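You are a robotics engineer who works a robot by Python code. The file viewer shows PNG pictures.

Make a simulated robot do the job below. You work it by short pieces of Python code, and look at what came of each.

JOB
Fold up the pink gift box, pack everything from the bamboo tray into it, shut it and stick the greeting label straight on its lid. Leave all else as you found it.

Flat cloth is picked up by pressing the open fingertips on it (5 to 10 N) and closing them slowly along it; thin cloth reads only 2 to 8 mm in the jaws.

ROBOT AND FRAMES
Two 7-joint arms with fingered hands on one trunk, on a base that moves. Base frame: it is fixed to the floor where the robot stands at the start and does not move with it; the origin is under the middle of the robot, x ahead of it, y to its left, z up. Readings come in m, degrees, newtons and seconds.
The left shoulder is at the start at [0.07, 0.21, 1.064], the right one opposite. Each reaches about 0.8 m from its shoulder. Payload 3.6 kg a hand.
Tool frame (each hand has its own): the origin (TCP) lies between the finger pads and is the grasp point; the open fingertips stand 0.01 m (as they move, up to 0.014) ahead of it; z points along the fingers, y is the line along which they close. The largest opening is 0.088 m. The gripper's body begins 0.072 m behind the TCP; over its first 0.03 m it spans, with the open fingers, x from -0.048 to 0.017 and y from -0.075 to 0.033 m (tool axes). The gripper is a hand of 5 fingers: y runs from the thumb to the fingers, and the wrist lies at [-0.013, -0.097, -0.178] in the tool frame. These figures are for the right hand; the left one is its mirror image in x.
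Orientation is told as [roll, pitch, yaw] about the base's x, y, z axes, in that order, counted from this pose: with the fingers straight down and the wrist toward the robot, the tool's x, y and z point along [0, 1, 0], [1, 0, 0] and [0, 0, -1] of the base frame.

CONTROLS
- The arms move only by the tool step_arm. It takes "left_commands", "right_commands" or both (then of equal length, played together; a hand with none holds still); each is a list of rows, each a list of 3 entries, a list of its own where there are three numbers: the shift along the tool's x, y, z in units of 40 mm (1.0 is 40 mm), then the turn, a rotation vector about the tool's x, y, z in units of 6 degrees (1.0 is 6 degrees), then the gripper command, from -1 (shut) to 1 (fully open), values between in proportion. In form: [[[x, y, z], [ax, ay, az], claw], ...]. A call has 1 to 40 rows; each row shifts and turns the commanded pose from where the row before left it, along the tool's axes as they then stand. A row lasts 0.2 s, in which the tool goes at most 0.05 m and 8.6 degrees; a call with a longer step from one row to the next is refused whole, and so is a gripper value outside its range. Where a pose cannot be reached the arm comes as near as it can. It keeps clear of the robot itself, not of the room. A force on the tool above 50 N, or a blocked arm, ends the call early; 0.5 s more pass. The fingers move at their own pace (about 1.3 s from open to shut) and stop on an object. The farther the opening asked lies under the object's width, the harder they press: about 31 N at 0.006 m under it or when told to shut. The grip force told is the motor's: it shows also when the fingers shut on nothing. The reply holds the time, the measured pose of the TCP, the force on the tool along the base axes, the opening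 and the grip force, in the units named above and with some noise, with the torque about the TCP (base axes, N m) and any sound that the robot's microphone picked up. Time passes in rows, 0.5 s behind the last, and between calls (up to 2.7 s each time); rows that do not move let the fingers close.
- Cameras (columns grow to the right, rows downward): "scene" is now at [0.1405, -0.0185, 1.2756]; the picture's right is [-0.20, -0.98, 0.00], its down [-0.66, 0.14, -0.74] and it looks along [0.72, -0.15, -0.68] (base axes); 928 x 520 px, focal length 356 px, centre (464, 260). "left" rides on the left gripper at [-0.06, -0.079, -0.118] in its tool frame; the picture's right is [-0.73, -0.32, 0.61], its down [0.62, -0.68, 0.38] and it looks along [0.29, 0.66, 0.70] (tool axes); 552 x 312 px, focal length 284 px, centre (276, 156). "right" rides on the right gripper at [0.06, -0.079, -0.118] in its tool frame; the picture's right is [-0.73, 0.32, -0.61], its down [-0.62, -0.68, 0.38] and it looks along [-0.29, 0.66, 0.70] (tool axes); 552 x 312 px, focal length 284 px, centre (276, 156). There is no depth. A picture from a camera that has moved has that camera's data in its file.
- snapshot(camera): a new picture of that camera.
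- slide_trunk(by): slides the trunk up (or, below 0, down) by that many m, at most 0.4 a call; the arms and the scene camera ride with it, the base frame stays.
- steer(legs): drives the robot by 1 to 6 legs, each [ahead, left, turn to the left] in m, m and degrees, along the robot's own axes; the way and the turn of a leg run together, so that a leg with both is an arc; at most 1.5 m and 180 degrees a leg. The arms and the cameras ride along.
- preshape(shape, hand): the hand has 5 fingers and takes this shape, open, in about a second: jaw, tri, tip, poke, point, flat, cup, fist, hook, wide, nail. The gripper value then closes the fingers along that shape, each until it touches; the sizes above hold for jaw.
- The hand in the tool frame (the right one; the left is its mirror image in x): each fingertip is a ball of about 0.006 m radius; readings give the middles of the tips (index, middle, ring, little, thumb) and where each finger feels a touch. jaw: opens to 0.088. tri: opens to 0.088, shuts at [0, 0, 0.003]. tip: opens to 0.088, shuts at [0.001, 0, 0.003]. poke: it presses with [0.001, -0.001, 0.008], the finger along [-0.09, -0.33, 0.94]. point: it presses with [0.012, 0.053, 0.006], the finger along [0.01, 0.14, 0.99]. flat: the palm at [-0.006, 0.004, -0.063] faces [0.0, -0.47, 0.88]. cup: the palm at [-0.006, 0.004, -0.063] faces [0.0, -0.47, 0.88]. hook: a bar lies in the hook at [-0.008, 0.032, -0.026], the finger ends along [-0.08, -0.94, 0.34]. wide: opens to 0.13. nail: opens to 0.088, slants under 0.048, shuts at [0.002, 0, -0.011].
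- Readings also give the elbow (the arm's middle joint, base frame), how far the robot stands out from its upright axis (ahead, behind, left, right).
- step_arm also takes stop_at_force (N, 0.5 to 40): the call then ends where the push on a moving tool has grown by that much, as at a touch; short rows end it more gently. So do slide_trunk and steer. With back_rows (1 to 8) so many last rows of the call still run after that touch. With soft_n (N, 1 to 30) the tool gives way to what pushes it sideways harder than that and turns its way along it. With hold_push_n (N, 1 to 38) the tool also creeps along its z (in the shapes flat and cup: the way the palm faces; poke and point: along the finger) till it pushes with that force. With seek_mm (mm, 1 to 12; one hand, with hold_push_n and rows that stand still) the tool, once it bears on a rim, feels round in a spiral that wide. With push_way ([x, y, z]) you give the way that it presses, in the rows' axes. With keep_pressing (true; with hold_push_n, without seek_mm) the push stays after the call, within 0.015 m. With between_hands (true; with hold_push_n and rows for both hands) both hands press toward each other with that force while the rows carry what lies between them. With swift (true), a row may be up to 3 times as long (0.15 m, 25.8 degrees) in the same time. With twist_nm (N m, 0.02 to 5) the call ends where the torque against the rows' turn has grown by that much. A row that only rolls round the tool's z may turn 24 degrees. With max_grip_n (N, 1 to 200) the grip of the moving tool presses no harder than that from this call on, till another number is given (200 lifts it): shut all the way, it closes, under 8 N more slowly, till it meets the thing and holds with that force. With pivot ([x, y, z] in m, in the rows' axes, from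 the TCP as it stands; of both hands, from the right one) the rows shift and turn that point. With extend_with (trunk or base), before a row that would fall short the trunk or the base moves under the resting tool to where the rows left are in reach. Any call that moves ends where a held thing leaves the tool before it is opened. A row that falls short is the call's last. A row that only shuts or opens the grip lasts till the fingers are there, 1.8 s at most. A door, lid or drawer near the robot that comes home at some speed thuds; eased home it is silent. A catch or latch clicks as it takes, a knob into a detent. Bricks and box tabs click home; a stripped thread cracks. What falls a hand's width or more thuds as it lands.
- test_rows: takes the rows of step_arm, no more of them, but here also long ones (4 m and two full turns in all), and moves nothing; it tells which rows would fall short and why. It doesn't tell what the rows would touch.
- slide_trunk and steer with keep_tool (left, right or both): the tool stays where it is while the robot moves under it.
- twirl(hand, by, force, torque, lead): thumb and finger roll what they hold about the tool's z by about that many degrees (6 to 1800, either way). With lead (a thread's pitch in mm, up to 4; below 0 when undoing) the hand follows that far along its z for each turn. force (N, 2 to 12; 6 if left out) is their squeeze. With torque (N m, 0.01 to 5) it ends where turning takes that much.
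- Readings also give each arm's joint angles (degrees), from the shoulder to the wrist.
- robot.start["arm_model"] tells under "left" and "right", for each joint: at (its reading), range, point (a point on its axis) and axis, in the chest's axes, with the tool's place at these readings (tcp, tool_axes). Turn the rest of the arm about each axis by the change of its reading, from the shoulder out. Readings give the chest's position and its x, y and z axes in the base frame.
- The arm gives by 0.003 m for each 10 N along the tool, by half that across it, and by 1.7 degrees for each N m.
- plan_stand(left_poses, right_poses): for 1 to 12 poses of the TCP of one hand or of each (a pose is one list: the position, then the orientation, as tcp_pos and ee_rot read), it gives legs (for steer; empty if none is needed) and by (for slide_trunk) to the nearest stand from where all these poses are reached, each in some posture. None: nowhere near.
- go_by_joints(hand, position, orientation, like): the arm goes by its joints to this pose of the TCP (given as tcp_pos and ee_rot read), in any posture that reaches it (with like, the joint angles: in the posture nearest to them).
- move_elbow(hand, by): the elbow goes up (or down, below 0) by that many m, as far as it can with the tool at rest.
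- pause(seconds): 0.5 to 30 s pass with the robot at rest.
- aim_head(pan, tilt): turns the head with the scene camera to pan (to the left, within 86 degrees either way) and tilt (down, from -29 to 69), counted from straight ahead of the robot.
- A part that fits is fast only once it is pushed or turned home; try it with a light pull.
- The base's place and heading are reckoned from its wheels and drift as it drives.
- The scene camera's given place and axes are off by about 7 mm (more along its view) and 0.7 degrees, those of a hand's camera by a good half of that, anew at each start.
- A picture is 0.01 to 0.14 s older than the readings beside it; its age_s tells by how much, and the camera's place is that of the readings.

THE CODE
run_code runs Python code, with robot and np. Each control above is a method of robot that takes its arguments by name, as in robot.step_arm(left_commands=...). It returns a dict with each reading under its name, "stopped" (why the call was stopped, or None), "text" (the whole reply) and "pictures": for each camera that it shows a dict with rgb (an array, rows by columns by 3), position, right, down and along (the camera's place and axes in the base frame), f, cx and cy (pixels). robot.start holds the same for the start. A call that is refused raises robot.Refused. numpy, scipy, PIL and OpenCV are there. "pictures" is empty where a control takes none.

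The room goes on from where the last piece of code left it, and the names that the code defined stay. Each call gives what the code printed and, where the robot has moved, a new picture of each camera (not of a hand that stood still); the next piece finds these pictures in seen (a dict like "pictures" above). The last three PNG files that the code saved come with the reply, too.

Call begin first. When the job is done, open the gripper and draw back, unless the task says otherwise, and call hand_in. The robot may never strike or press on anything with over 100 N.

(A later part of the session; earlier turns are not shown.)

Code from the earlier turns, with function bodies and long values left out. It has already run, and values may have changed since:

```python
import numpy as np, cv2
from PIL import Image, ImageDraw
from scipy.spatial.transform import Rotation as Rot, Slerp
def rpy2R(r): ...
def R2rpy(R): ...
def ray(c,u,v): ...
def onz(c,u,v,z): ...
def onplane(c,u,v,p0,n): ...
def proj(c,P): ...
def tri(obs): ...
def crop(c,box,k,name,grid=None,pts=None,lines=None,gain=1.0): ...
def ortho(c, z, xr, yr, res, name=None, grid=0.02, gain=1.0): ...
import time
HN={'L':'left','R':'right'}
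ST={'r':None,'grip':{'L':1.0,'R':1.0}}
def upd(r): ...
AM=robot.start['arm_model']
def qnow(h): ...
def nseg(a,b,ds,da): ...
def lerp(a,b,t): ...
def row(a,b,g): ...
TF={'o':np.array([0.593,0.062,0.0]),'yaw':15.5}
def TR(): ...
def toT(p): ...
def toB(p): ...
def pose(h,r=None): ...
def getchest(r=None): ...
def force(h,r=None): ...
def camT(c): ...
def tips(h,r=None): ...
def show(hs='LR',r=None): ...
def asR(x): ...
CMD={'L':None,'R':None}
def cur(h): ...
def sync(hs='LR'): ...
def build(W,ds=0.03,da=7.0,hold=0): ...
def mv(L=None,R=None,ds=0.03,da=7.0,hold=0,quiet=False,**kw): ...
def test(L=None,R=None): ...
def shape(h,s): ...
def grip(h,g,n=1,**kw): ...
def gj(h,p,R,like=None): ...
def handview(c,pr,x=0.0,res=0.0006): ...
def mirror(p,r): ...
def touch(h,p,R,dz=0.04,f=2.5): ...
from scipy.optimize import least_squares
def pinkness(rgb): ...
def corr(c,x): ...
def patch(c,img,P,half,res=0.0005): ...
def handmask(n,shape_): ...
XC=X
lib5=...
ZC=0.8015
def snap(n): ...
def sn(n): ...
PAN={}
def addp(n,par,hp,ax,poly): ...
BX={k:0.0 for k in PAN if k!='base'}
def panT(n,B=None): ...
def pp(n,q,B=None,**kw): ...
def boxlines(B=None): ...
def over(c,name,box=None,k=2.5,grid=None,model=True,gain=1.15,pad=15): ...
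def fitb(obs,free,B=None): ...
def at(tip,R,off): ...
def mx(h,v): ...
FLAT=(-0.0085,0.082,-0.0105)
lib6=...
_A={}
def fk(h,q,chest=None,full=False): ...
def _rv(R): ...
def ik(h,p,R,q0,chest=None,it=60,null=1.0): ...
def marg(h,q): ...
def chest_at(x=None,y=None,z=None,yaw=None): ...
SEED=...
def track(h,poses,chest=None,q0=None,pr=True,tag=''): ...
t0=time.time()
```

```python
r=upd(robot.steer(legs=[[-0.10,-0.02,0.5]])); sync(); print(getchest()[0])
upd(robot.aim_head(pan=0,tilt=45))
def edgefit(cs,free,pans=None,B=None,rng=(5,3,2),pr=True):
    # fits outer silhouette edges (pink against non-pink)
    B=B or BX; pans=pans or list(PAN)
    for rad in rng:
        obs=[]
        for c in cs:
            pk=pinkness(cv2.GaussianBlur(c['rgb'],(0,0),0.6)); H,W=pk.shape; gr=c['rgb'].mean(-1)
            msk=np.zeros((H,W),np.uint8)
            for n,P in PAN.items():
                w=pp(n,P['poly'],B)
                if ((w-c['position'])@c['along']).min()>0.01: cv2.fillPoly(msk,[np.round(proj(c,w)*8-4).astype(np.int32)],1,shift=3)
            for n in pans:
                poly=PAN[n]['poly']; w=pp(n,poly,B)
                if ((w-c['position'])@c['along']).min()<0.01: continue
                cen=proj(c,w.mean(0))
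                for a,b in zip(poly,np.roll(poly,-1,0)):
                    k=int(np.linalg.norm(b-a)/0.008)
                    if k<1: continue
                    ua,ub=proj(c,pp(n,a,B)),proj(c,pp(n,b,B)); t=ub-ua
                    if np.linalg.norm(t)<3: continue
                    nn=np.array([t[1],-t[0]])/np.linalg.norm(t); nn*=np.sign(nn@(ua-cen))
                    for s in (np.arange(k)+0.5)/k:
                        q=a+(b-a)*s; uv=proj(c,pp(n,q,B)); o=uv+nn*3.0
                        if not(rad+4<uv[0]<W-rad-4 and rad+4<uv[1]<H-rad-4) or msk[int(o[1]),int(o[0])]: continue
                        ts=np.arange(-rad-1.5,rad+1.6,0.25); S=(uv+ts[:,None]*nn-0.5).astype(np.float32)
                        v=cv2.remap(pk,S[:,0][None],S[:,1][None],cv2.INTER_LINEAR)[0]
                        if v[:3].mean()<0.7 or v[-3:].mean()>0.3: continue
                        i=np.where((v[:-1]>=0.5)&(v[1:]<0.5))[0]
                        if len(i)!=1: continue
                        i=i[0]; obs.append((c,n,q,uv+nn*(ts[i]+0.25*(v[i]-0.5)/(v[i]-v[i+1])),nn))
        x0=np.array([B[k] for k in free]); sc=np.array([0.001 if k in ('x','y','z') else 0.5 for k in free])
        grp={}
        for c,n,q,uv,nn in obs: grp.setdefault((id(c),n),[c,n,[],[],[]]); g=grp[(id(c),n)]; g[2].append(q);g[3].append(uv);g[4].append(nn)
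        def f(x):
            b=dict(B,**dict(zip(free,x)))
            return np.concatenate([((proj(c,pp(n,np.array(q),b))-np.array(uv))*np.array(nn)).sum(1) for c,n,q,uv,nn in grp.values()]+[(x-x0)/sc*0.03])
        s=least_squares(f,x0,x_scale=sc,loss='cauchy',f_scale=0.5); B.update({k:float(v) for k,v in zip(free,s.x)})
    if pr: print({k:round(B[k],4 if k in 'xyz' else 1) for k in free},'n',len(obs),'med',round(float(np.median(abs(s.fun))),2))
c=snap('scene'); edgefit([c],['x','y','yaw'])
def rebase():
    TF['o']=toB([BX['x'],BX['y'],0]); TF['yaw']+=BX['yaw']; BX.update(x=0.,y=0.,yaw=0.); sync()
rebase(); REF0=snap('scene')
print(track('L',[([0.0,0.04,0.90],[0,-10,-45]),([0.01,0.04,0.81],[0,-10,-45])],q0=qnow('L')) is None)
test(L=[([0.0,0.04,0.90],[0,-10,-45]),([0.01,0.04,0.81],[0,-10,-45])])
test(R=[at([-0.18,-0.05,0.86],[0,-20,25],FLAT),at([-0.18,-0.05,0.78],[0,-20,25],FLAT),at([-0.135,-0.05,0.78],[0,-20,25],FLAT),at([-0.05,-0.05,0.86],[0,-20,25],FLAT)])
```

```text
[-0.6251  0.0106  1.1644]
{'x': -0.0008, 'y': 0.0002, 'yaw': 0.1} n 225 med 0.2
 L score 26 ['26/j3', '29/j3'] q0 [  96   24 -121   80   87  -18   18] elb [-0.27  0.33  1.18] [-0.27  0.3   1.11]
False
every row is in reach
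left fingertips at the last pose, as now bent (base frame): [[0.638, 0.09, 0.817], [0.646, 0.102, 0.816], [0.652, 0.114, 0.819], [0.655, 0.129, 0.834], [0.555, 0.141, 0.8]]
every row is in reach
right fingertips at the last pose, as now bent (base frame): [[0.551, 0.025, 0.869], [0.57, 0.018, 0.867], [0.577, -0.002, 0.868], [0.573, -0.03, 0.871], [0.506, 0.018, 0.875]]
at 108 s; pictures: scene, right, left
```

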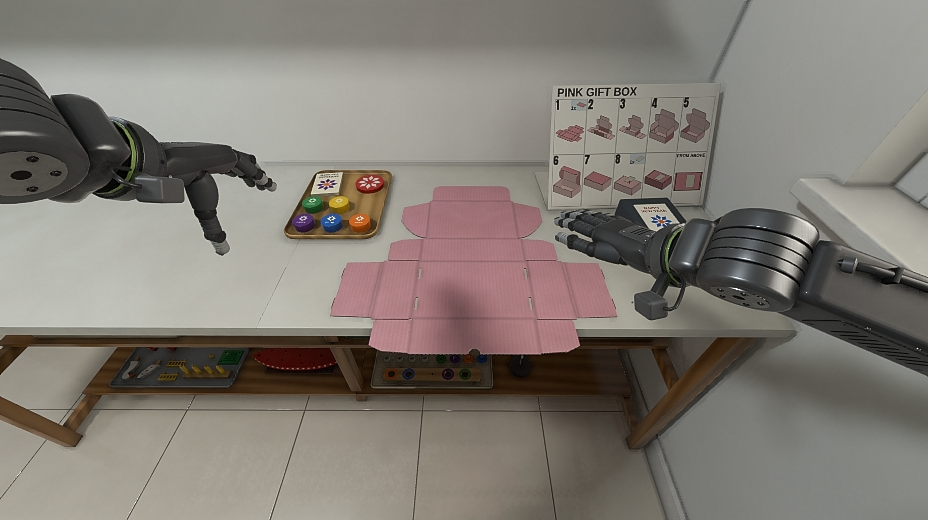

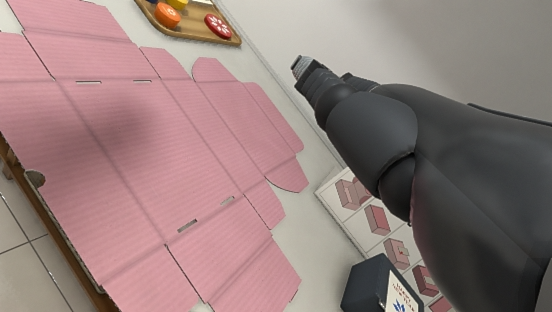

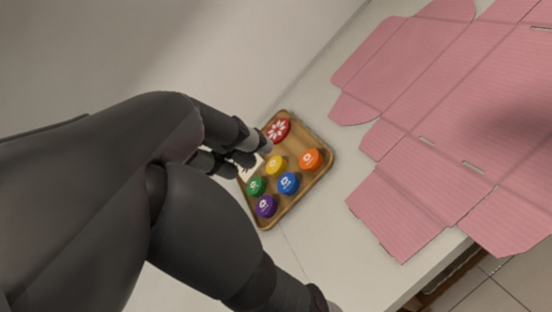

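```python
mv(L=[([0.0,0.10,0.95],[0,0,-50]),([0.01,0.03,0.85],[0,0,-60]),([0.01,0.03,0.822],None)],R=[at([-0.15,-0.10,0.95],[0,-20,25],FLAT),at([-0.19,-0.06,0.86],[0,-20,25],FLAT),at([-0.19,-0.06,0.83],[0,-20,25],FLAT)])
mv(L=[([0.01,0.03,0.80],None)],ds=0.002,stop_at_force=3)
mv(L=[(None,None)],hold=4,hold_push_n=8,keep_pressing=True)
print(tips('L'))
mv(R=[at([-0.19,-0.06,0.775],[0,-20,25],FLAT),at([-0.135,-0.06,0.775],[0,-20,25],FLAT)],ds=0.015)
print(tips('R'))
```

```text
L p [-0.0148  0.1173  0.9672] rpy [  0.2  -0.6 -46. ] F [ 0.   0.1 -0.1] gap 0.0818 gf 0.2 q [ 104   36 -115   85  103  -37   -1]
R p [-0.2057 -0.1299  0.9327] rpy [  0.2 -18.9  25.2] F [ 0.1  0.1 -0.3] gap 0.0002 gf 0.2 q [ 46  68 -68 144  19 -56  62]
  | right hand out of reach, approached as far as the arm can: row 9 (row 9: joint 4 at its end (1 is at the shoulder); short by 0.014 m and 1.0 degrees)
  | left joints allow a turn about the tool's z of: [60.0, -120.0]
  | right joints allow a turn about the tool's z of: [0.0, -280.0]
  err L [-24.8  87.3 145.2] mm 14.1 deg
  err R [ 54.5 -46.5 140.6] mm 1.2 deg
L p [-0.0149  0.1174  0.9448] rpy [  0.2  -0.7 -45.9] F [-0.6  0.6  0. ] gap 0.0818 gf 0.1 q [ 102   35 -117   85  102  -34    0]
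  | left joints allow a turn about the tool's z of: [60.0, -10.0]
  err L [-24.9  87.4 144.8] mm 14.2 deg
L p [-0.0155  0.1175  0.9292] rpy [  0.2  -0.7 -45.9] F [-0.6 -0.5 -0.2] gap 0.0818 gf 0.2 q [ 100   35 -117   84  101  -32    0]
  | left_mean force: [0.24, 0.04, -0.05]
  | left_still pressing with: 8
  | right_mean force: [-0.27, 0.12, -0.08]
  | left joints allow a turn about the tool's z of: [60.0, 0.0]
  err L [-25.5  87.5 129.2] mm 14.2 deg
[[ 0.0149  0.0786  0.9281]
 [ 0.0261  0.0877  0.9271]
 [ 0.0358  0.0978  0.9299]
 [ 0.0448  0.1093  0.946 ]
 [-0.0518  0.1535  0.9283]]
R p [-0.1515 -0.1318  0.8761] rpy [  0.2 -18.6  25.2] F [ 0.6  0.6 -0.2] gap 0.0002 gf 0.0 q [ 44  61 -71 128  15 -47  59]
  | left_still pressing with: 8
  | right joints allow a turn about the tool's z of: [30.0, -30.0]
  err R [ 53.6 -48.4 139. ] mm 1.4 deg
[[-0.092  -0.0945  0.9214]
 [-0.0754 -0.1057  0.9193]
 [-0.0749 -0.127   0.921 ]
 [-0.086  -0.1524  0.9244]
 [-0.1376 -0.0881  0.9293]]
at 119 s; pictures: scene, right, left
```

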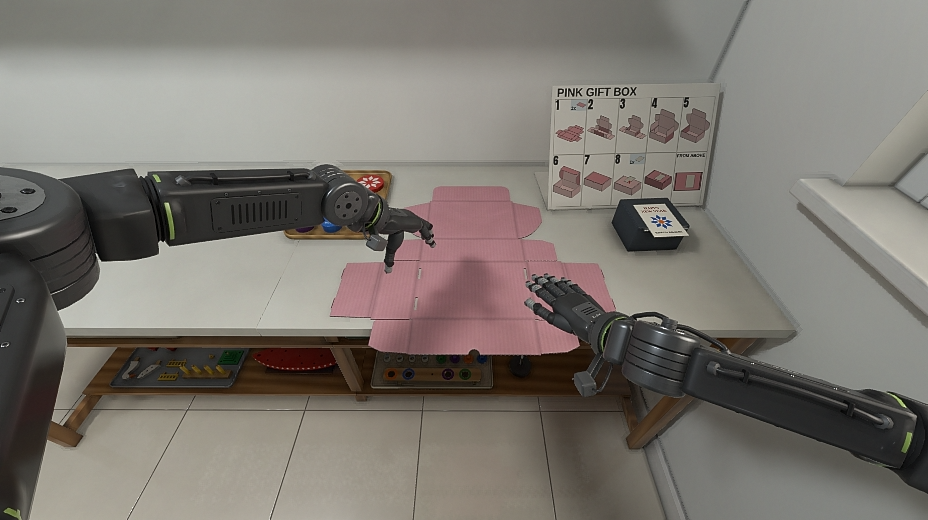

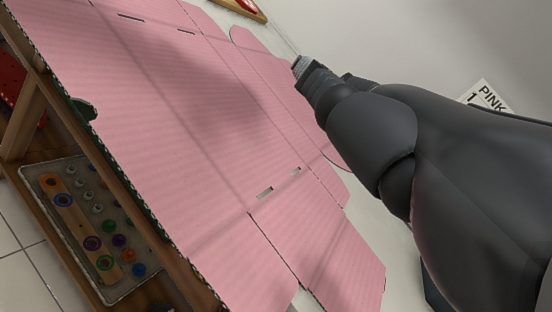

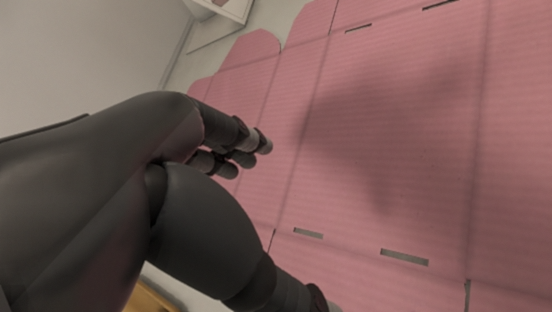

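```python
lib7 = r'''
class Halt(Exception): pass
def show(hs='LR',r=None):
    r=r or ST['r']
    for h in hs:
        p,R=pose(h,r);n=HN[h]; F=TR().T@np.array(r.get(n+'_mean force',r[n+'_wrist_force']))
        print(h,'p',p,'rpy',np.round(R2rpy(R),1),'F'+('m' if n+'_mean force' in r else ''),np.round(F,1),'gap',r[n+'_finger_gap'],'gf',r[n+'_grip_force'],'q',np.round(r[n+'_joint angles']).astype(int),'elb',np.round(toT(r[n+'_elbow']),2))
    known=('time','left_tcp','left_ee','left_wrist','left_moment','left_finger','left_grip','left_shape','left_joint','left_elbow','right_tcp','right_ee','right_wrist','right_moment','right_finger','right_grip','right_shape','right_joint','right_elbow','trunk travel','robot x','stands out','chest','head pan','left joints allow','right joints allow','left_mean','right_mean')
    for l in r['text'].split('\n'):
        if l.strip() and not l.startswith(known): print('  |',l[:230])
def mv(L=None,R=None,ds=0.03,da=7.0,hold=0,quiet=False,check=True,tol=0.012,**kw):
    W={h:w for h,w in (('L',L),('R',R)) if w is not None}
    rows,path=build(W,ds,da,hold); N=len(next(iter(rows.values())))
    expect=any(k in kw for k in ('stop_at_force','hold_push_n','soft_n','twist_nm'))
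    for i in range(0,N,40):
        cm={HN[h]+'_commands':rows[h][i:i+40] for h in rows}
        if check and 'extend_with' not in kw:
            t=robot.test_rows(**cm)['text']
            if 'every row is in reach' not in t:
                raise Halt('not moved (rows from %d of %d): '%(i,N)+t.split('\n')[0])
        r=upd(robot.step_arm(**cm,**kw))
        j=min(i+40,N)-1
        short='out of reach' in r['text'] or 'fell short' in r['text']
        bad=short or (bool(r['stopped']) and not expect)
        for h in rows:
            ST['grip'][h]=path[h][j][2]
            CMD[h]=None if (r['stopped'] or short or 'hold_push_n' in kw or 'soft_n' in kw) else path[h][j][:2]
            if not expect and np.linalg.norm(pose(h)[0]-path[h][j][0])>tol: bad=True; CMD[h]=None
        if r['stopped'] or bad: break
    odd=any(w in r['text'] for w in ('sound','heard','click','thud'))
    if not quiet or bad or odd: show(''.join(rows))
    for h in rows:
        p,Rm=pose(h); e=p-path[h][j][0]; ea=np.degrees(Rot.from_matrix(Rm@path[h][j][1].T).magnitude())
        if not expect and (np.linalg.norm(e)>0.003 or ea>1.5): print('  err',h,np.round(e*1000,1),'mm',round(ea,1),'deg')
    if bad: raise Halt('move ended badly')
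    return r
def press(h,n=8,dz=0.03):
    p,R=cur(h)
    r=mv(**{h:[(p-[0,0,dz],None)]},ds=0.002,stop_at_force=3,quiet=True)
    if not r['stopped']: raise Halt('no touch')
    R=pose(h)[1]
    return mv(**{h:[(None,None)]},hold=5,hold_push_n=n,keep_pressing=True,push_way=[float(x) for x in R.T@[0,0,-1]])
'''
open('lib7.py','w').write(lib7); exec(lib7)
sync()
mv(L=[([0.01,0.03,0.87],[0,0,-60]),([0.01,0.03,0.822],None)])
mv(R=[at([-0.13,-0.08,0.885],[0,-20,25],FLAT),at([-0.185,-0.06,0.84],[0,-20,25],FLAT)])
press('L',8)
print(tips('L'))
mv(R=[at([-0.185,-0.06,0.775],[0,-20,25],FLAT),at([-0.135,-0.06,0.775],[0,-20,25],FLAT)],ds=0.015)
print(tips('R'))
```

```text
L p [0.009  0.0284 0.8196] rpy [  0.1  -0.1 -60.3] F [-0.3  0.5 -0.4] gap 0.0818 gf 0.0 q [  79   15 -104   53  112  -36  -34] elb [-0.26  0.27  1.1 ]
  err L [-1.  -1.6 -2.4] mm 0.3 deg
R p [-0.2556 -0.0813  0.8014] rpy [  0.  -20.2  24.7] F [-0.1  0.6 -0.7] gap 0.0002 gf 0.0 q [ 24  54 -76 134 -19 -56  72] elb [-0.47 -0.43  0.98]
L p [0.011  0.029  0.8105] rpy [  0.4  -1.  -60.1] Fm [-0.5  1.3  5.8] gap 0.0816 gf 0.0 q [  77   14 -103   51  112  -36  -36] elb [-0.26  0.27  1.09]
  | left_still pressing with: 8
  | left_touch: [-, [0.0076, 0.0523, 0.0093], -, -, -]
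[[ 0.0308 -0.0161  0.8096]
 [ 0.044  -0.0101  0.8087]
 [ 0.0559 -0.0027  0.8115]
 [ 0.0673  0.0064  0.8277]
 [-0.0154  0.0729  0.8093]]
R p [-0.2043 -0.0807  0.736 ] rpy [  0.  -20.2  24.7] F [-1.7 -0.3 -1.3] gap 0.0002 gf 0.0 q [ 25  48 -76 115 -20 -44  75] elb [-0.46 -0.41  0.96]
  | left_still pressing with: 8
  | left_touch: [-, [0.0082, 0.053, 0.0102], -, -, -]
  | right_touch: [-, -, [-0.0284, 0.0612, -0.0483], -, -]
[[-0.1456 -0.0444  0.7832]
 [-0.1291 -0.0557  0.7815]
 [-0.1289 -0.0771  0.783 ]
 [-0.1402 -0.1024  0.7858]
 [-0.1913 -0.0376  0.7899]]
at 131 s; pictures: scene, right, left
```

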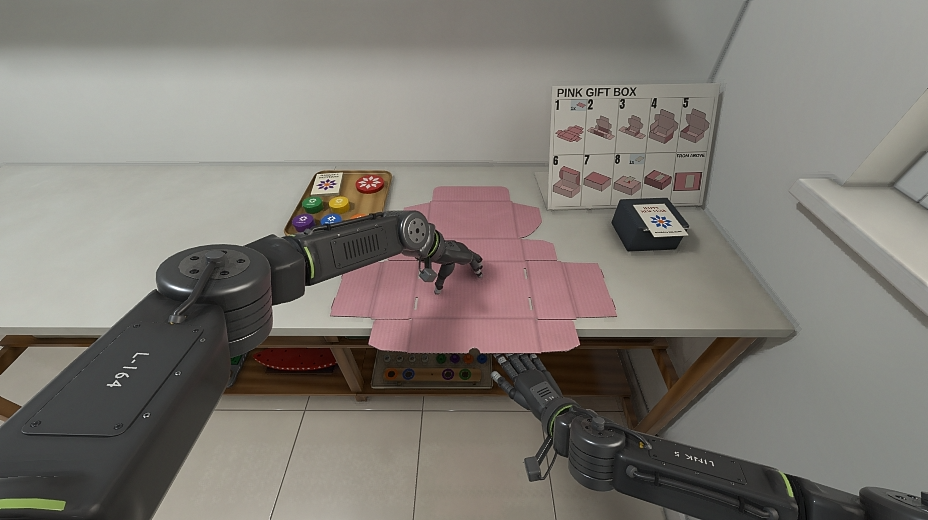

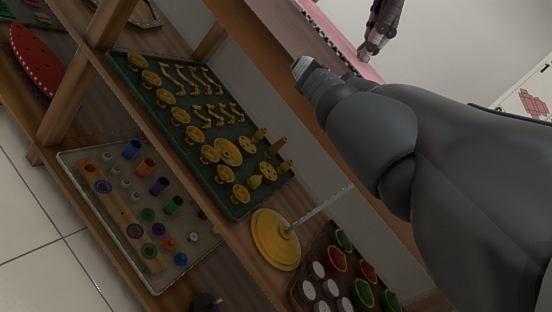

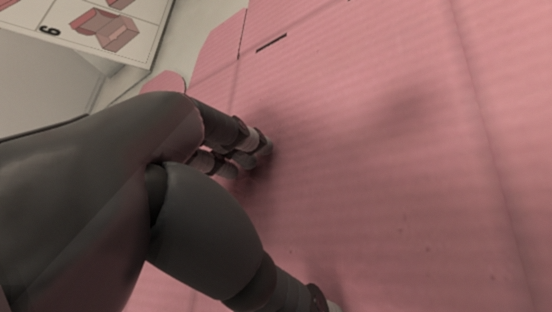

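```python
ft=np.array(ST['r']['right_fingertips']); print(ft); FLAT=tuple(ft[1])
RF=[0,-20,25]
def fw(a,r=0.052,y=-0.056,off=0.0075): return at(pp('F',[-0.079-r,y,-off],F=a),RF,FLAT)
mv(R=[fw(a) for a in (0,10,20,30,45)],ds=0.006,hold=3); c45=snap('scene'); l45=snap('left')
mv(R=[fw(a) for a in (55,65,75,90)],ds=0.006,hold=3); c90=snap('scene'); r90=snap('right'); show('L')
mv(R=[fw(a) for a in (75,60,45)],ds=0.008,hold=3)
c=snap('scene'); BX['F']=70
over(c,'a.png',box=(340,230,620,380),k=3.5,grid=20,model=False)
```

```text
[[ 0.0084  0.0806 -0.0206]
 [-0.0088  0.0896 -0.0155]
 [-0.0283  0.0819 -0.0199]
 [-0.0465  0.0633 -0.0298]
 [ 0.0337  0.0466 -0.0403]]
R p [-0.1957 -0.0825  0.7872] rpy [  0.3 -20.   24.4] Fm [-2.9 -1.5 -4.2] gap 0.0002 gf 0.0 q [ 31  51 -76 123 -11 -50  70] elb [-0.44 -0.42  0.98]
  | left_still pressing with: 8
  | left_touch: [-, [0.0055, 0.0527, 0.0099], -, -, [-0.0031, -0.0548, 0.006]]
  | right_touch: [-, [-0.011, 0.083, -0.0326], [-0.0307, 0.0839, -0.0252], -, -]
R p [-0.1615 -0.0817  0.8089] rpy [  0.4 -20.   24.3] Fm [-5.  -3.4 -4.8] gap 0.0002 gf 0.1 q [ 36  49 -74 121  -3 -49  67] elb [-0.42 -0.42  0.99]
  | left_still pressing with: 8
  | left_touch: [-, [0.0049, 0.0536, 0.0101], -, -, [-0.0045, -0.0528, 0.0065]]
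  | right_touch: [-, [-0.0125, 0.0915, -0.0219], [-0.0308, 0.0891, -0.0208], -, -]
L p [0.0122 0.0295 0.8236] rpy [  0.4  -0.3 -60.2] Fm [5.4 1.1 9.9] gap 0.0795 gf 0.1 q [  79   15 -103   52  112  -37  -34] elb [-0.26  0.27  1.1 ]
  | left_still pressing with: 8
  | left_touch: [-, [0.0049, 0.0536, 0.0101], -, -, [-0.0045, -0.0528, 0.0065]]
  | right_touch: [-, [-0.0125, 0.0915, -0.0219], [-0.0308, 0.0891, -0.0208], -, -]
R p [-0.1966 -0.0788  0.7861] rpy [  0.2 -19.9  24.8] Fm [-0.3  0.1 -0.9] gap 0.0002 gf 0.0 q [ 30  50 -75 123 -11 -50  69] elb [-0.44 -0.42  0.98]
  | left_still pressing with: 8
  | left_touch: [-, [0.0063, 0.054, 0.0093], -, -, [0.0001, -0.0508, 0.0068]]
  | right_touch: [-, [-0.0132, 0.0922, -0.0212], -, -, -]
  err R [-0.3  2.5 -1.7] mm 0.2 deg
at 143 s; pictures: scene, right, left, a.png
```

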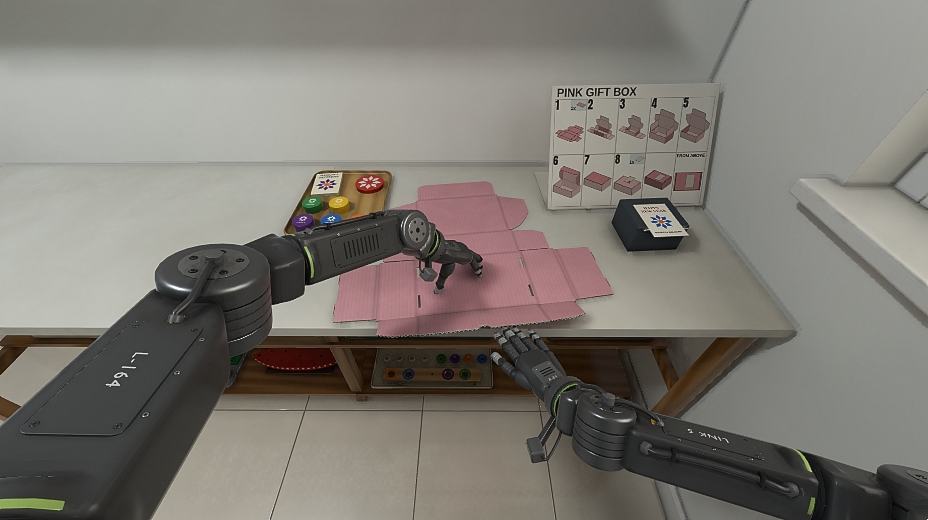

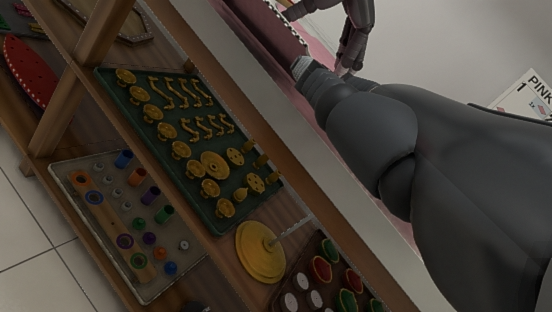

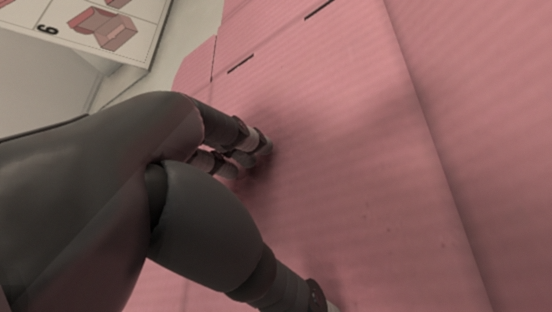

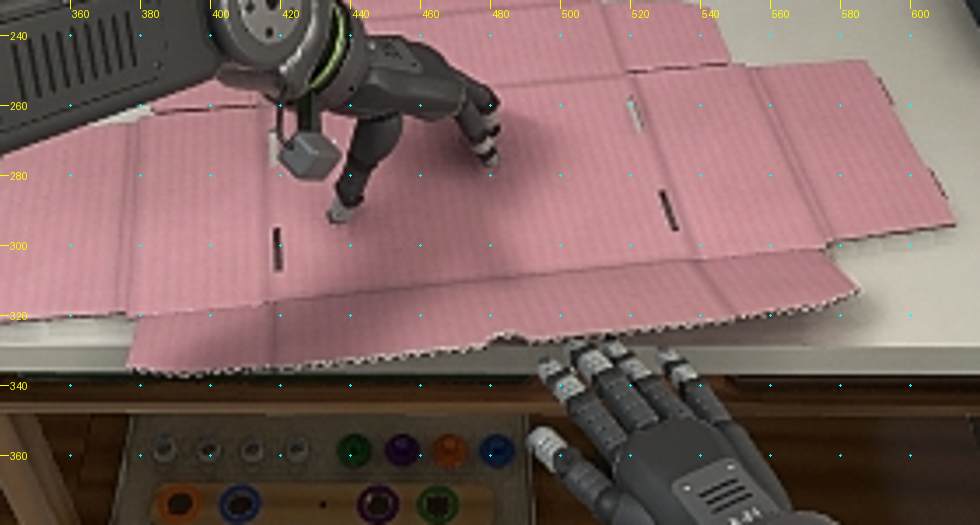

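```python
c=sn('scene')
BX['F']=30
fitb([(c,'base',(-0.042,0.1172),(419.2,301)),(c,'base',(-0.042,-0.1172),(531,290)),(c,'base',(0.042,-0.1172),(521.5,262)),(c,'iR',(-0.074,-0.2845),(613,294)),(c,'iR',(0.074,-0.2845),(587,247.5)),(c,'feR',(-0.139,-0.195),(585.5,313)),(c,'feL',(-0.139,0.195),(376.5,335)),(c,'F',(-0.157,0),(485,328))],['x','y','yaw','F'])
a=crop(c45,(320,170,640,380),2.5,None); b=crop(c90,(320,170,640,380),2.5,None); d=over(c,None,box=(320,170,640,380),k=2.5)
M=Image.new('RGB',(1600,1050)); M.paste(a,(0,0));M.paste(b,(800,0));M.paste(d,(0,525)); M.paste(Image.fromarray(r90['rgb']).resize((800,452)),(800,525)); M.resize((1280,840)).save('a.png')
```

```text
{'x': 0.0211, 'y': -0.0006, 'yaw': 7.275, 'F': 27.9923} res [ 0.3  0.2 -0.1  0.3 -0.   0.2 -0.   0.4  0.1 -1.  -0.5 -0.   0.1 -0.3  0.1  0.2]
at 143 s; pictures: a.png
```

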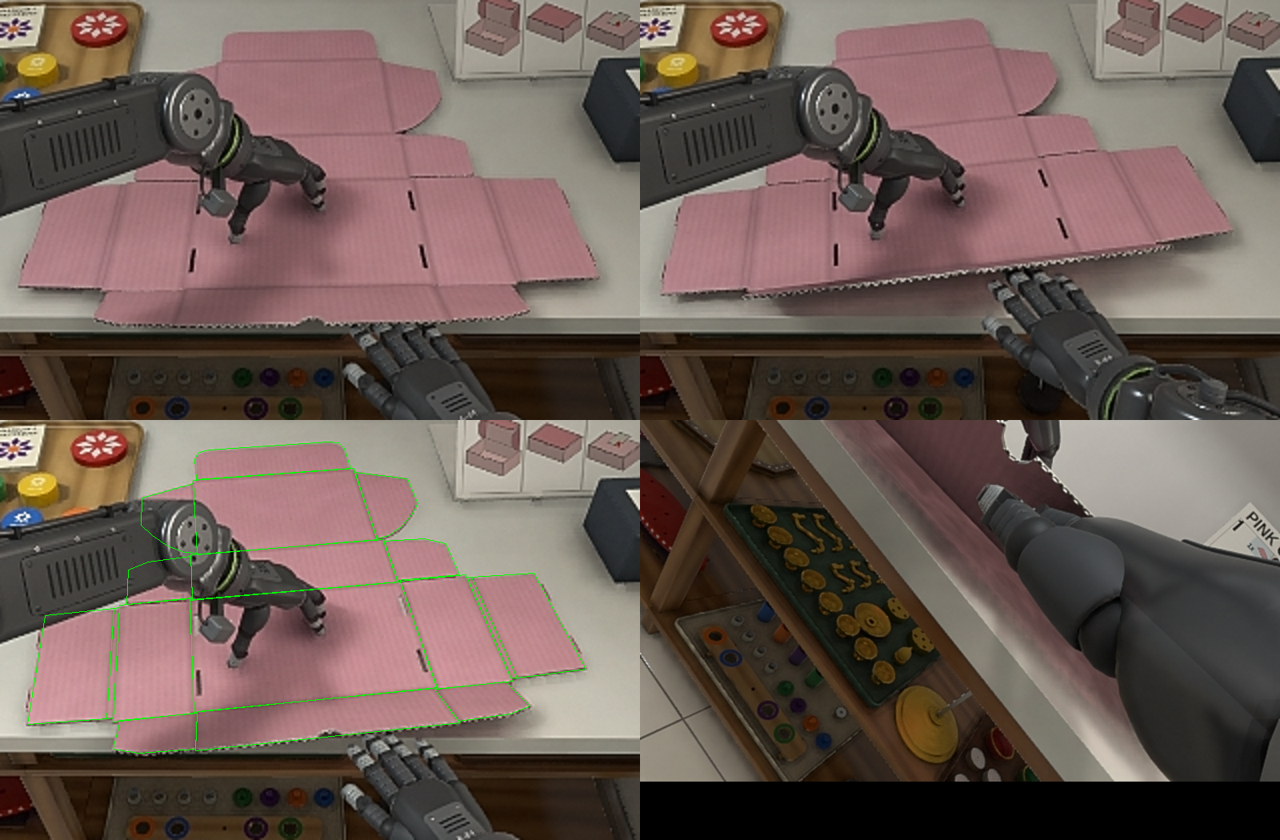

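```python
mv(R=[at([-0.21,-0.07,0.80],RF,FLAT)],quiet=True)
def drag(h,x,y,yaw,n=8,ds=0.004):
    p,R=pose(h); Rz=Rot.from_euler('z',yaw-BX['yaw'],degrees=True).as_matrix()
    p2=Rz@(p-[BX['x'],BX['y'],0])+[x,y,0]; sync(h)
    r=mv(**{h:[(p2,Rz@R)]},ds=ds,da=1.0,hold=2,hold_push_n=n,keep_pressing=True,push_way=[float(v) for v in R.T@[0,0,-1]])
    BX.update(x=x,y=y,yaw=yaw); return r
drag('L',-0.035,0.0,0.0)
c=snap('scene'); edgefit([c],['x','y','yaw','F'],rng=(7,4,2))
over(c,'a.png',k=2.5)
```

```text
err R [0.2 3.4 0.8] mm 0.4 deg
L p [-0.0398  0.0306  0.8114] rpy [  0.6  -1.3 -66.9] Fm [3.8 0.6 8.7] gap 0.0878 gf 0.1 q [  78   22 -105   69  106  -33  -31] elb [-0.27  0.31  1.1 ]
  | left_still pressing with: 8
  | left_touch: [-, [0.0066, 0.0518, 0.0091], -, -, -]
{'x': -0.0478, 'y': -0.005, 'yaw': -1.1, 'F': 45.2} n 46 med 0.51
at 148 s; pictures: scene, right, left, a.png
```

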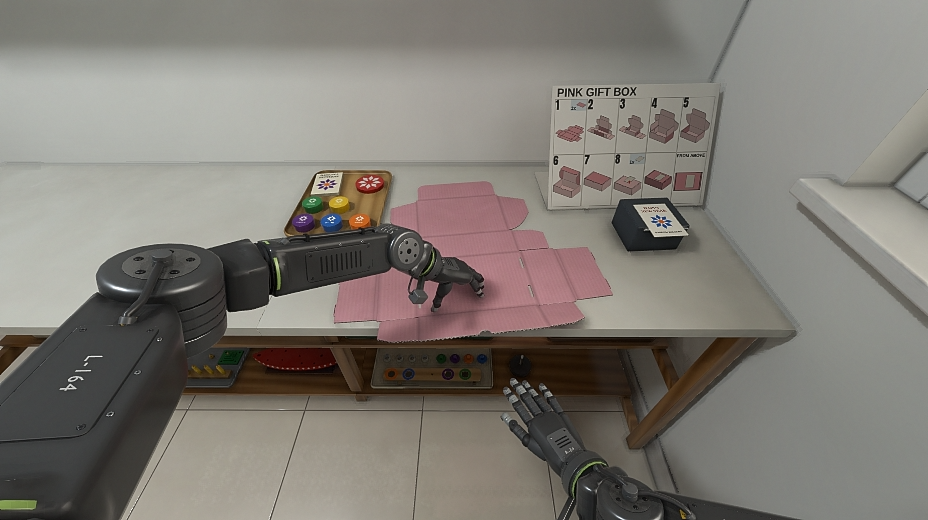

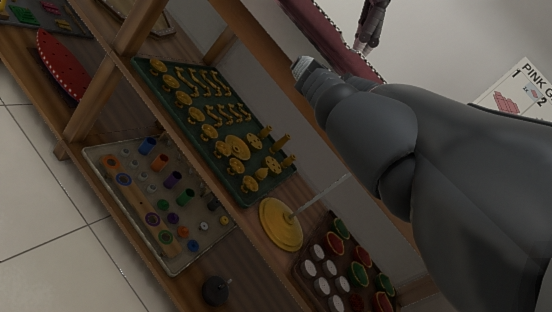

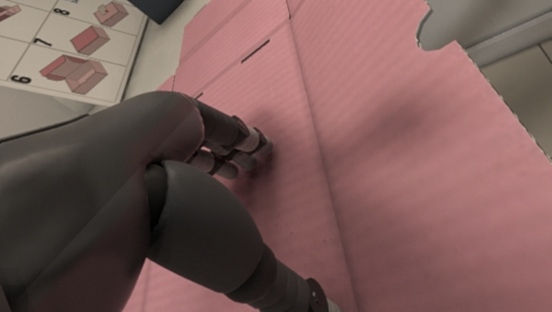

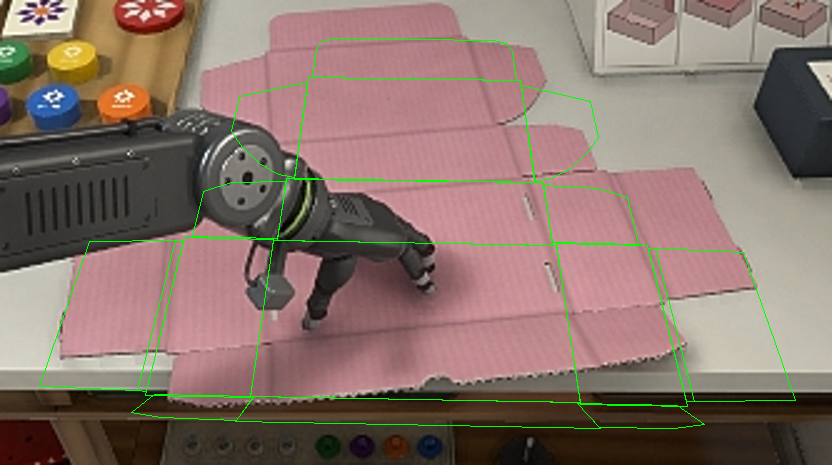

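```python
sync(); p,R=pose('L')
mv(L=[(p+[0,0,0.06],None),([-0.06,0.12,0.93],[0,0,-65])],quiet=True)
mv(R=[at([-0.20,-0.06,0.84],RF,FLAT)],quiet=True)
r=upd(robot.steer(legs=[[0.04,0,0]])); sync(); print(getchest()[0])
BX.update(x=0.0211,y=-0.0006,yaw=7.27,F=22)
c=snap('scene'); l=snap('left'); edgefit([c,l],['x','y','yaw','F'],rng=(5,3,2))
over(c,'a.png',k=2.5); show()
```

```text
err L [-1.  -2.1 -3. ] mm 1.2 deg
[-0.5854  0.0101  1.1696]
{'x': 0.0196, 'y': -0.0008, 'yaw': 7.3, 'F': 20.2} n 267 med 0.31
L p [-0.02    0.1172  0.9279] rpy [ -0.7   1.2 -65.7] F [-0.6  0.4 -0.3] gap 0.0878 gf 0.1 q [  90   40 -101   87  107  -46  -26] elb [-0.26  0.39  1.17]
R p [-0.2361 -0.0861  0.7945] rpy [  0.3 -20.1  25.1] F [-0.7  0.6 -0.5] gap 0.0002 gf 0.2 q [ 19  56 -75 134 -23 -54  73] elb [-0.45 -0.43  0.99]
at 152 s; pictures: scene, right, left, a.png
```

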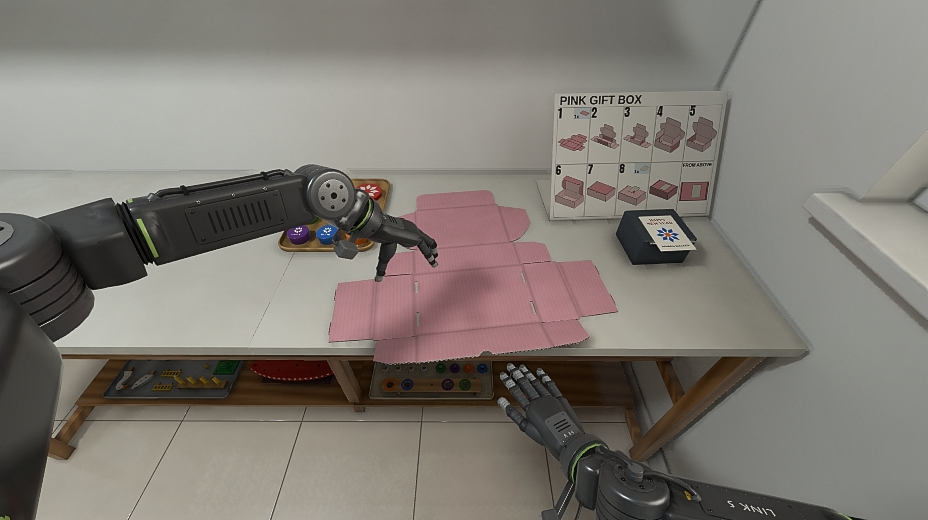

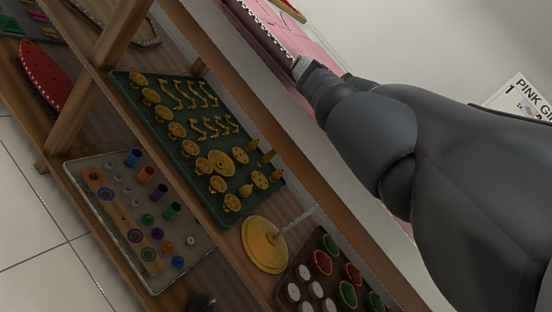

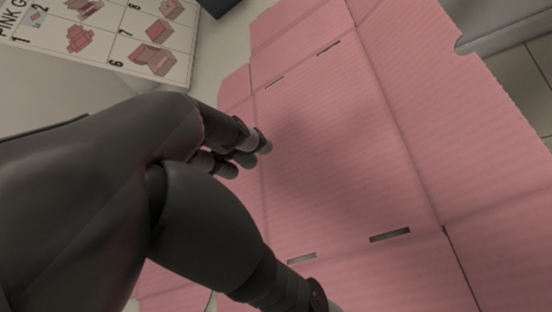

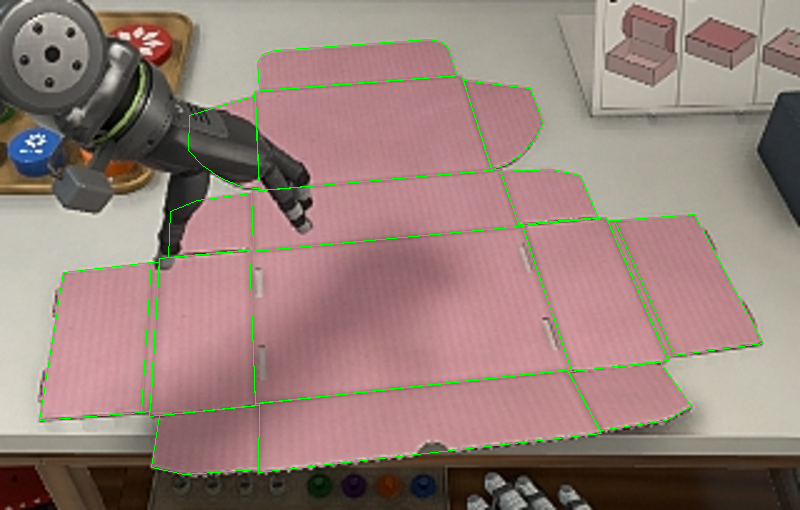

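```python
def bp(x,y,z=0): return pp('base',[x,y,z])
p=bp(-0.012,-0.01); 
mv(L=[([p[0],p[1],0.87],[0,0,-72]),([p[0],p[1],0.822],None)],quiet=True)
press('L',20)
RF=[0,-20,30]
def fw(a,r=0.058,y=-0.012,off=0.0075): return at(pp('F',[-0.079-r,y,-off],F=a),RF,FLAT)
mv(R=[at([-0.17,-0.035,0.80],RF,FLAT),at([-0.14,-0.03,0.798],RF,FLAT),fw(8)],ds=0.01)
for aa in ((20,30,45,60),(70,80,90),(100,)):
    mv(R=[fw(a) for a in aa],ds=0.006,hold=3); show('L')
c=snap('scene'); BX['F']=95
over(c,'a.png',box=(330,230,630,380),k=3.5)
```

```text
L p [ 0.0105 -0.0119  0.8096] rpy [  0.6  -1.8 -71.7] Fm [-0.8  2.5 15.7] gap 0.0878 gf 0.1 q [ 73  14 -97  56 107 -39 -42] elb [-0.23  0.26  1.08]
  | left_still pressing with: 20
  | left_touch: [-, [0.0067, 0.053, 0.0088], -, -, [0.0005, -0.0509, 0.0057]]
R p [-0.1865 -0.0624  0.7582] rpy [  0.1 -20.   30.1] F [ 0.6 -0.1  0.6] gap 0.0002 gf 0.0 q [ 25  49 -77 120 -17 -44  69] elb [-0.42 -0.41  0.97]
  | left_still pressing with: 20
  | left_touch: [-, [0.007, 0.0521, 0.0099], -, -, [-0.002, -0.0524, 0.0067]]
R p [-0.1646 -0.0601  0.8013] rpy [  0.1 -19.6  30.2] Fm [-3.5 -0.1 -4.7] gap 0.0002 gf 0.1 q [ 32  50 -76 124  -6 -48  64] elb [-0.4  -0.41  0.99]
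  | left_still pressing with: 20
  | left_touch: [-, [0.0069, 0.0523, 0.0087], -, -, [-0.0026, -0.0534, 0.0068]]
  | right_touch: [-, [-0.0126, 0.0962, -0.0168], [-0.0319, 0.0888, -0.0208], -, -]
L p [ 0.0108 -0.0121  0.8101] rpy [  0.5  -1.5 -71.8] Fm [-0.9  2.7 20.1] gap 0.0798 gf 0.1 q [ 73  14 -97  56 107 -40 -42] elb [-0.23  0.26  1.08]
  | left_still pressing with: 20
  | left_touch: [-, [0.0069, 0.0523, 0.0087], -, -, [-0.0026, -0.0534, 0.0068]]
  | right_touch: [-, [-0.0126, 0.0962, -0.0168], [-0.0319, 0.0888, -0.0208], -, -]
R p [-0.1369 -0.0571  0.8148] rpy [ -0.1 -20.1  30.3] Fm [-3.4 -0.4 -2. ] gap 0.0002 gf 0.1 q [ 37  48 -76 121  -1 -47  62] elb [-0.38 -0.41  0.99]
  | left_still pressing with: 20
  | left_touch: [-, [0.0063, 0.0526, 0.0086], -, -, [-0.0023, -0.0529, 0.0075]]
  | right_touch: [-, [-0.0118, 0.0965, -0.0165], -, -, -]
L p [ 0.0109 -0.0119  0.8101] rpy [  0.5  -1.5 -71.8] Fm [-0.1  2.9 19.9] gap 0.08 gf 0.1 q [ 74  14 -97  56 107 -40 -42] elb [-0.23  0.27  1.08]
  | left_still pressing with: 20
  | left_touch: [-, [0.0063, 0.0526, 0.0086], -, -, [-0.0023, -0.0529, 0.0075]]
  | right_touch: [-, [-0.0118, 0.0965, -0.0165], -, -, -]
R p [-0.1273 -0.0544  0.8165] rpy [ -0.  -20.2  30.3] Fm [-3.4 -0.5 -0.7] gap 0.0002 gf 0.1 q [ 38  47 -76 120   0 -46  61] elb [-0.37 -0.41  0.99]
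  | left_still pressing with: 20
  | left_touch: [-, [0.0066, 0.052, 0.0085], -, -, [-0.0032, -0.0532, 0.0059]]
  | right_touch: [-, [-0.0137, 0.0955, -0.0163], -, -, -]
L p [ 0.0106 -0.0122  0.8098] rpy [  0.6  -1.2 -72. ] Fm [-0.2  2.2 19.6] gap 0.0792 gf 0.0 q [ 74  13 -97  56 107 -40 -42] elb [-0.23  0.26  1.08]
  | left_still pressing with: 20
  | left_touch: [-, [0.0066, 0.052, 0.0085], -, -, [-0.0032, -0.0532, 0.0059]]
  | right_touch: [-, [-0.0137, 0.0955, -0.0163], -, -, -]
at 169 s; pictures: scene, right, left, a.png
```

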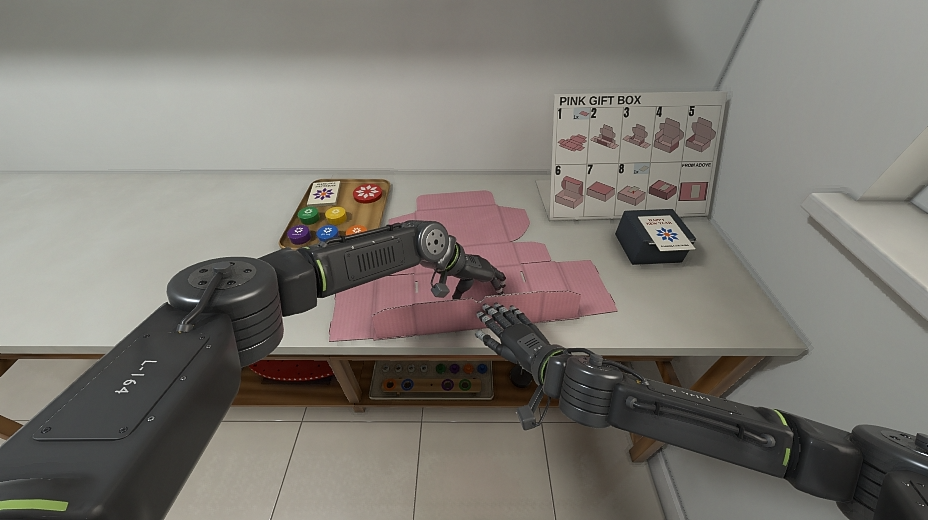

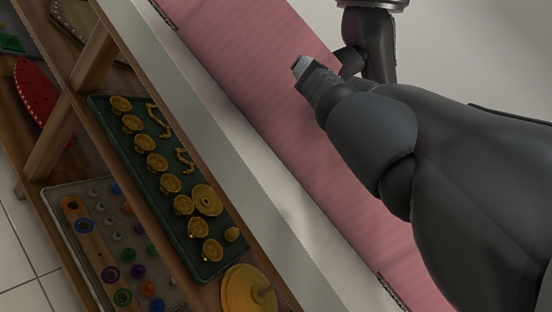

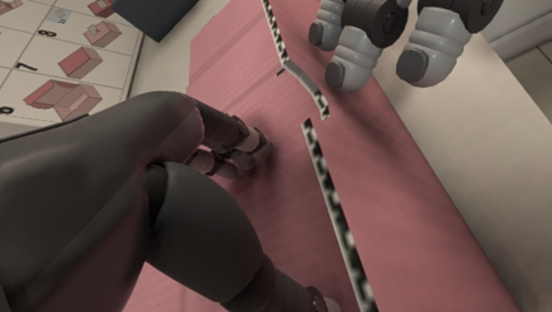

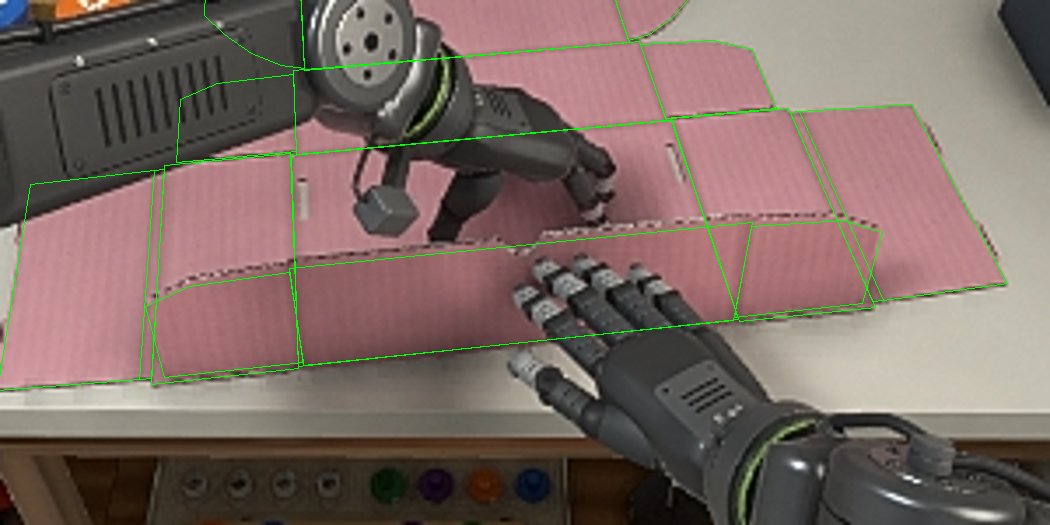

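```python
mv(R=[fw(a) for a in (110,120)],ds=0.005,hold=5)
c1=snap('scene')
mv(R=[fw(a) for a in (105,90,70)]+[at([-0.14,-0.04,0.86],RF,FLAT)],ds=0.008,hold=2)
c=snap('scene'); BX['F']=120; a=over(c1,None,box=(350,260,610,350),k=4); BX['F']=90; b=over(c,None,box=(350,260,610,350),k=4)
def stack(ims,name,horiz=False):
    if horiz:
        M=Image.new('RGB',(sum(i.size[0] for i in ims),max(i.size[1] for i in ims))); x=0
        for i in ims: M.paste(i,(x,0)); x+=i.size[0]
    else:
        M=Image.new('RGB',(max(i.size[0] for i in ims),sum(i.size[1] for i in ims))); y=0
        for i in ims: M.paste(i,(0,y)); y+=i.size[1]
    M.save(name); return M
stack([a,b],'a.png')
```

```text
R p [-0.106  -0.053   0.8121] rpy [ -0.1 -20.3  30.2] Fm [-3.3 -0.3  0.4] gap 0.0002 gf 0.1 q [ 40  45 -75 115   2 -44  60] elb [-0.36 -0.4   0.99]
  | left_still pressing with: 20
  | left_touch: [-, [0.0073, 0.0532, 0.0101], -, -, [-0.0047, -0.0533, 0.0059]]
  | right_touch: [-, [-0.0114, 0.0958, -0.0156], -, -, -]
R p [-0.2103 -0.0714  0.8155] rpy [  0.1 -20.   30.2] Fm [-0.3 -0.3 -0.3] gap 0.0002 gf 0.0 q [ 27  55 -76 134 -12 -52  66] elb [-0.42 -0.43  0.99]
  | left_still pressing with: 20
  | left_touch: [-, [0.0069, 0.052, 0.0098], -, -, [-0.0032, -0.0534, 0.0059]]
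at 177 s; pictures: scene, right, a.png
```

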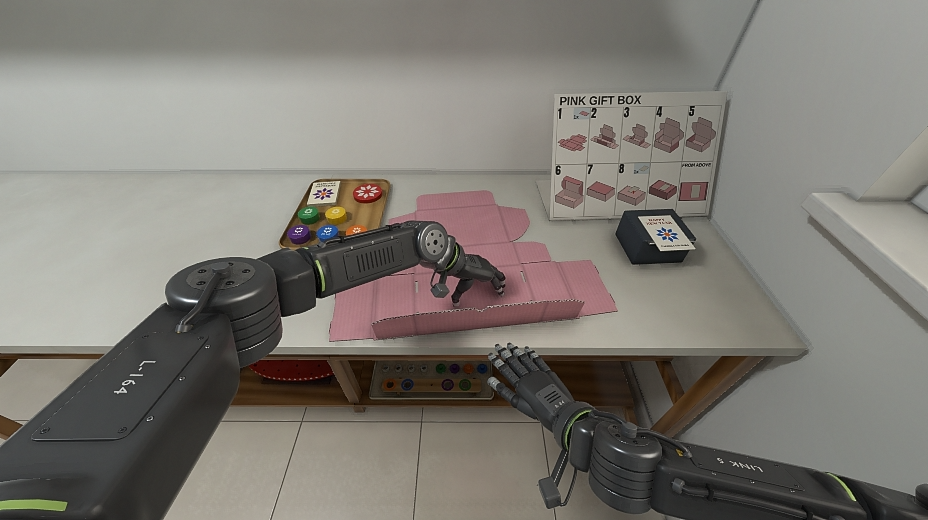

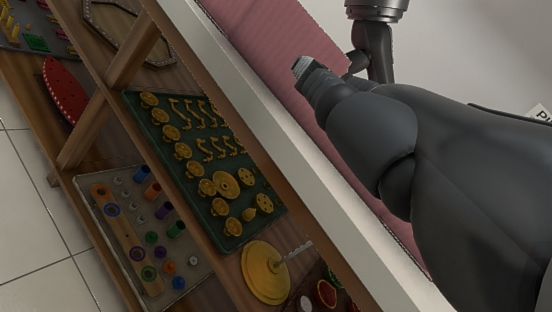

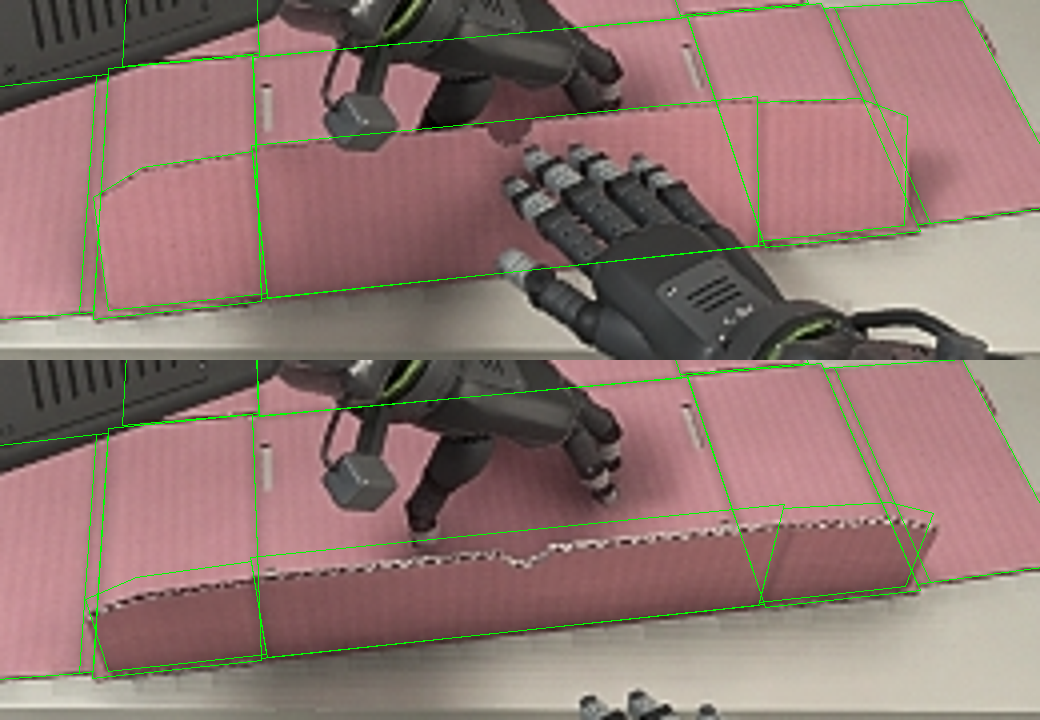

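```python
def darkedge(c,n,a,b,key,lo,hi,step=0.5):
    # angle at which the card's cut edge a-b (not pink) shows best
    pk=pinkness(c['rgb']); q=np.linspace(np.array(a),np.array(b),60); out=[]
    for v in np.arange(lo,hi,step):
        uv=(proj(c,pp(n,q,**{key:v}))-0.5).astype(np.float32)
        out.append(np.median(cv2.remap(pk,uv[:,0][None],uv[:,1][None],cv2.INTER_LINEAR)))
    out=np.array(out); w=np.clip(np.median(out)-out,0,None)**2
    return round(float((np.arange(lo,hi,step)*w).sum()/(w.sum()+1e-9)),1),round(float(out.min()),2)
print(darkedge(c,'F',(-0.157,-0.12),(-0.157,0.12),'F',72,100))
mv(R=[fw(a) for a in (75,90,105,118,126)],ds=0.007,hold=5,quiet=True)
mv(R=[fw(a) for a in (110,90,70)]+[at([-0.14,-0.04,0.86],RF,FLAT)],ds=0.008,hold=2,quiet=True)
for i in range(3):
    c=snap('scene'); print(ST['r']['time'],darkedge(c,'F',(-0.157,-0.12),(-0.157,0.12),'F',72,100)); upd(robot.pause(seconds=8))
```

```text
(82.6, 0.52)
188.7 (91.0, 0.67)
196.8 (90.9, 0.7)
204.9 (91.0, 0.7)
at 213 s; pictures: scene
```

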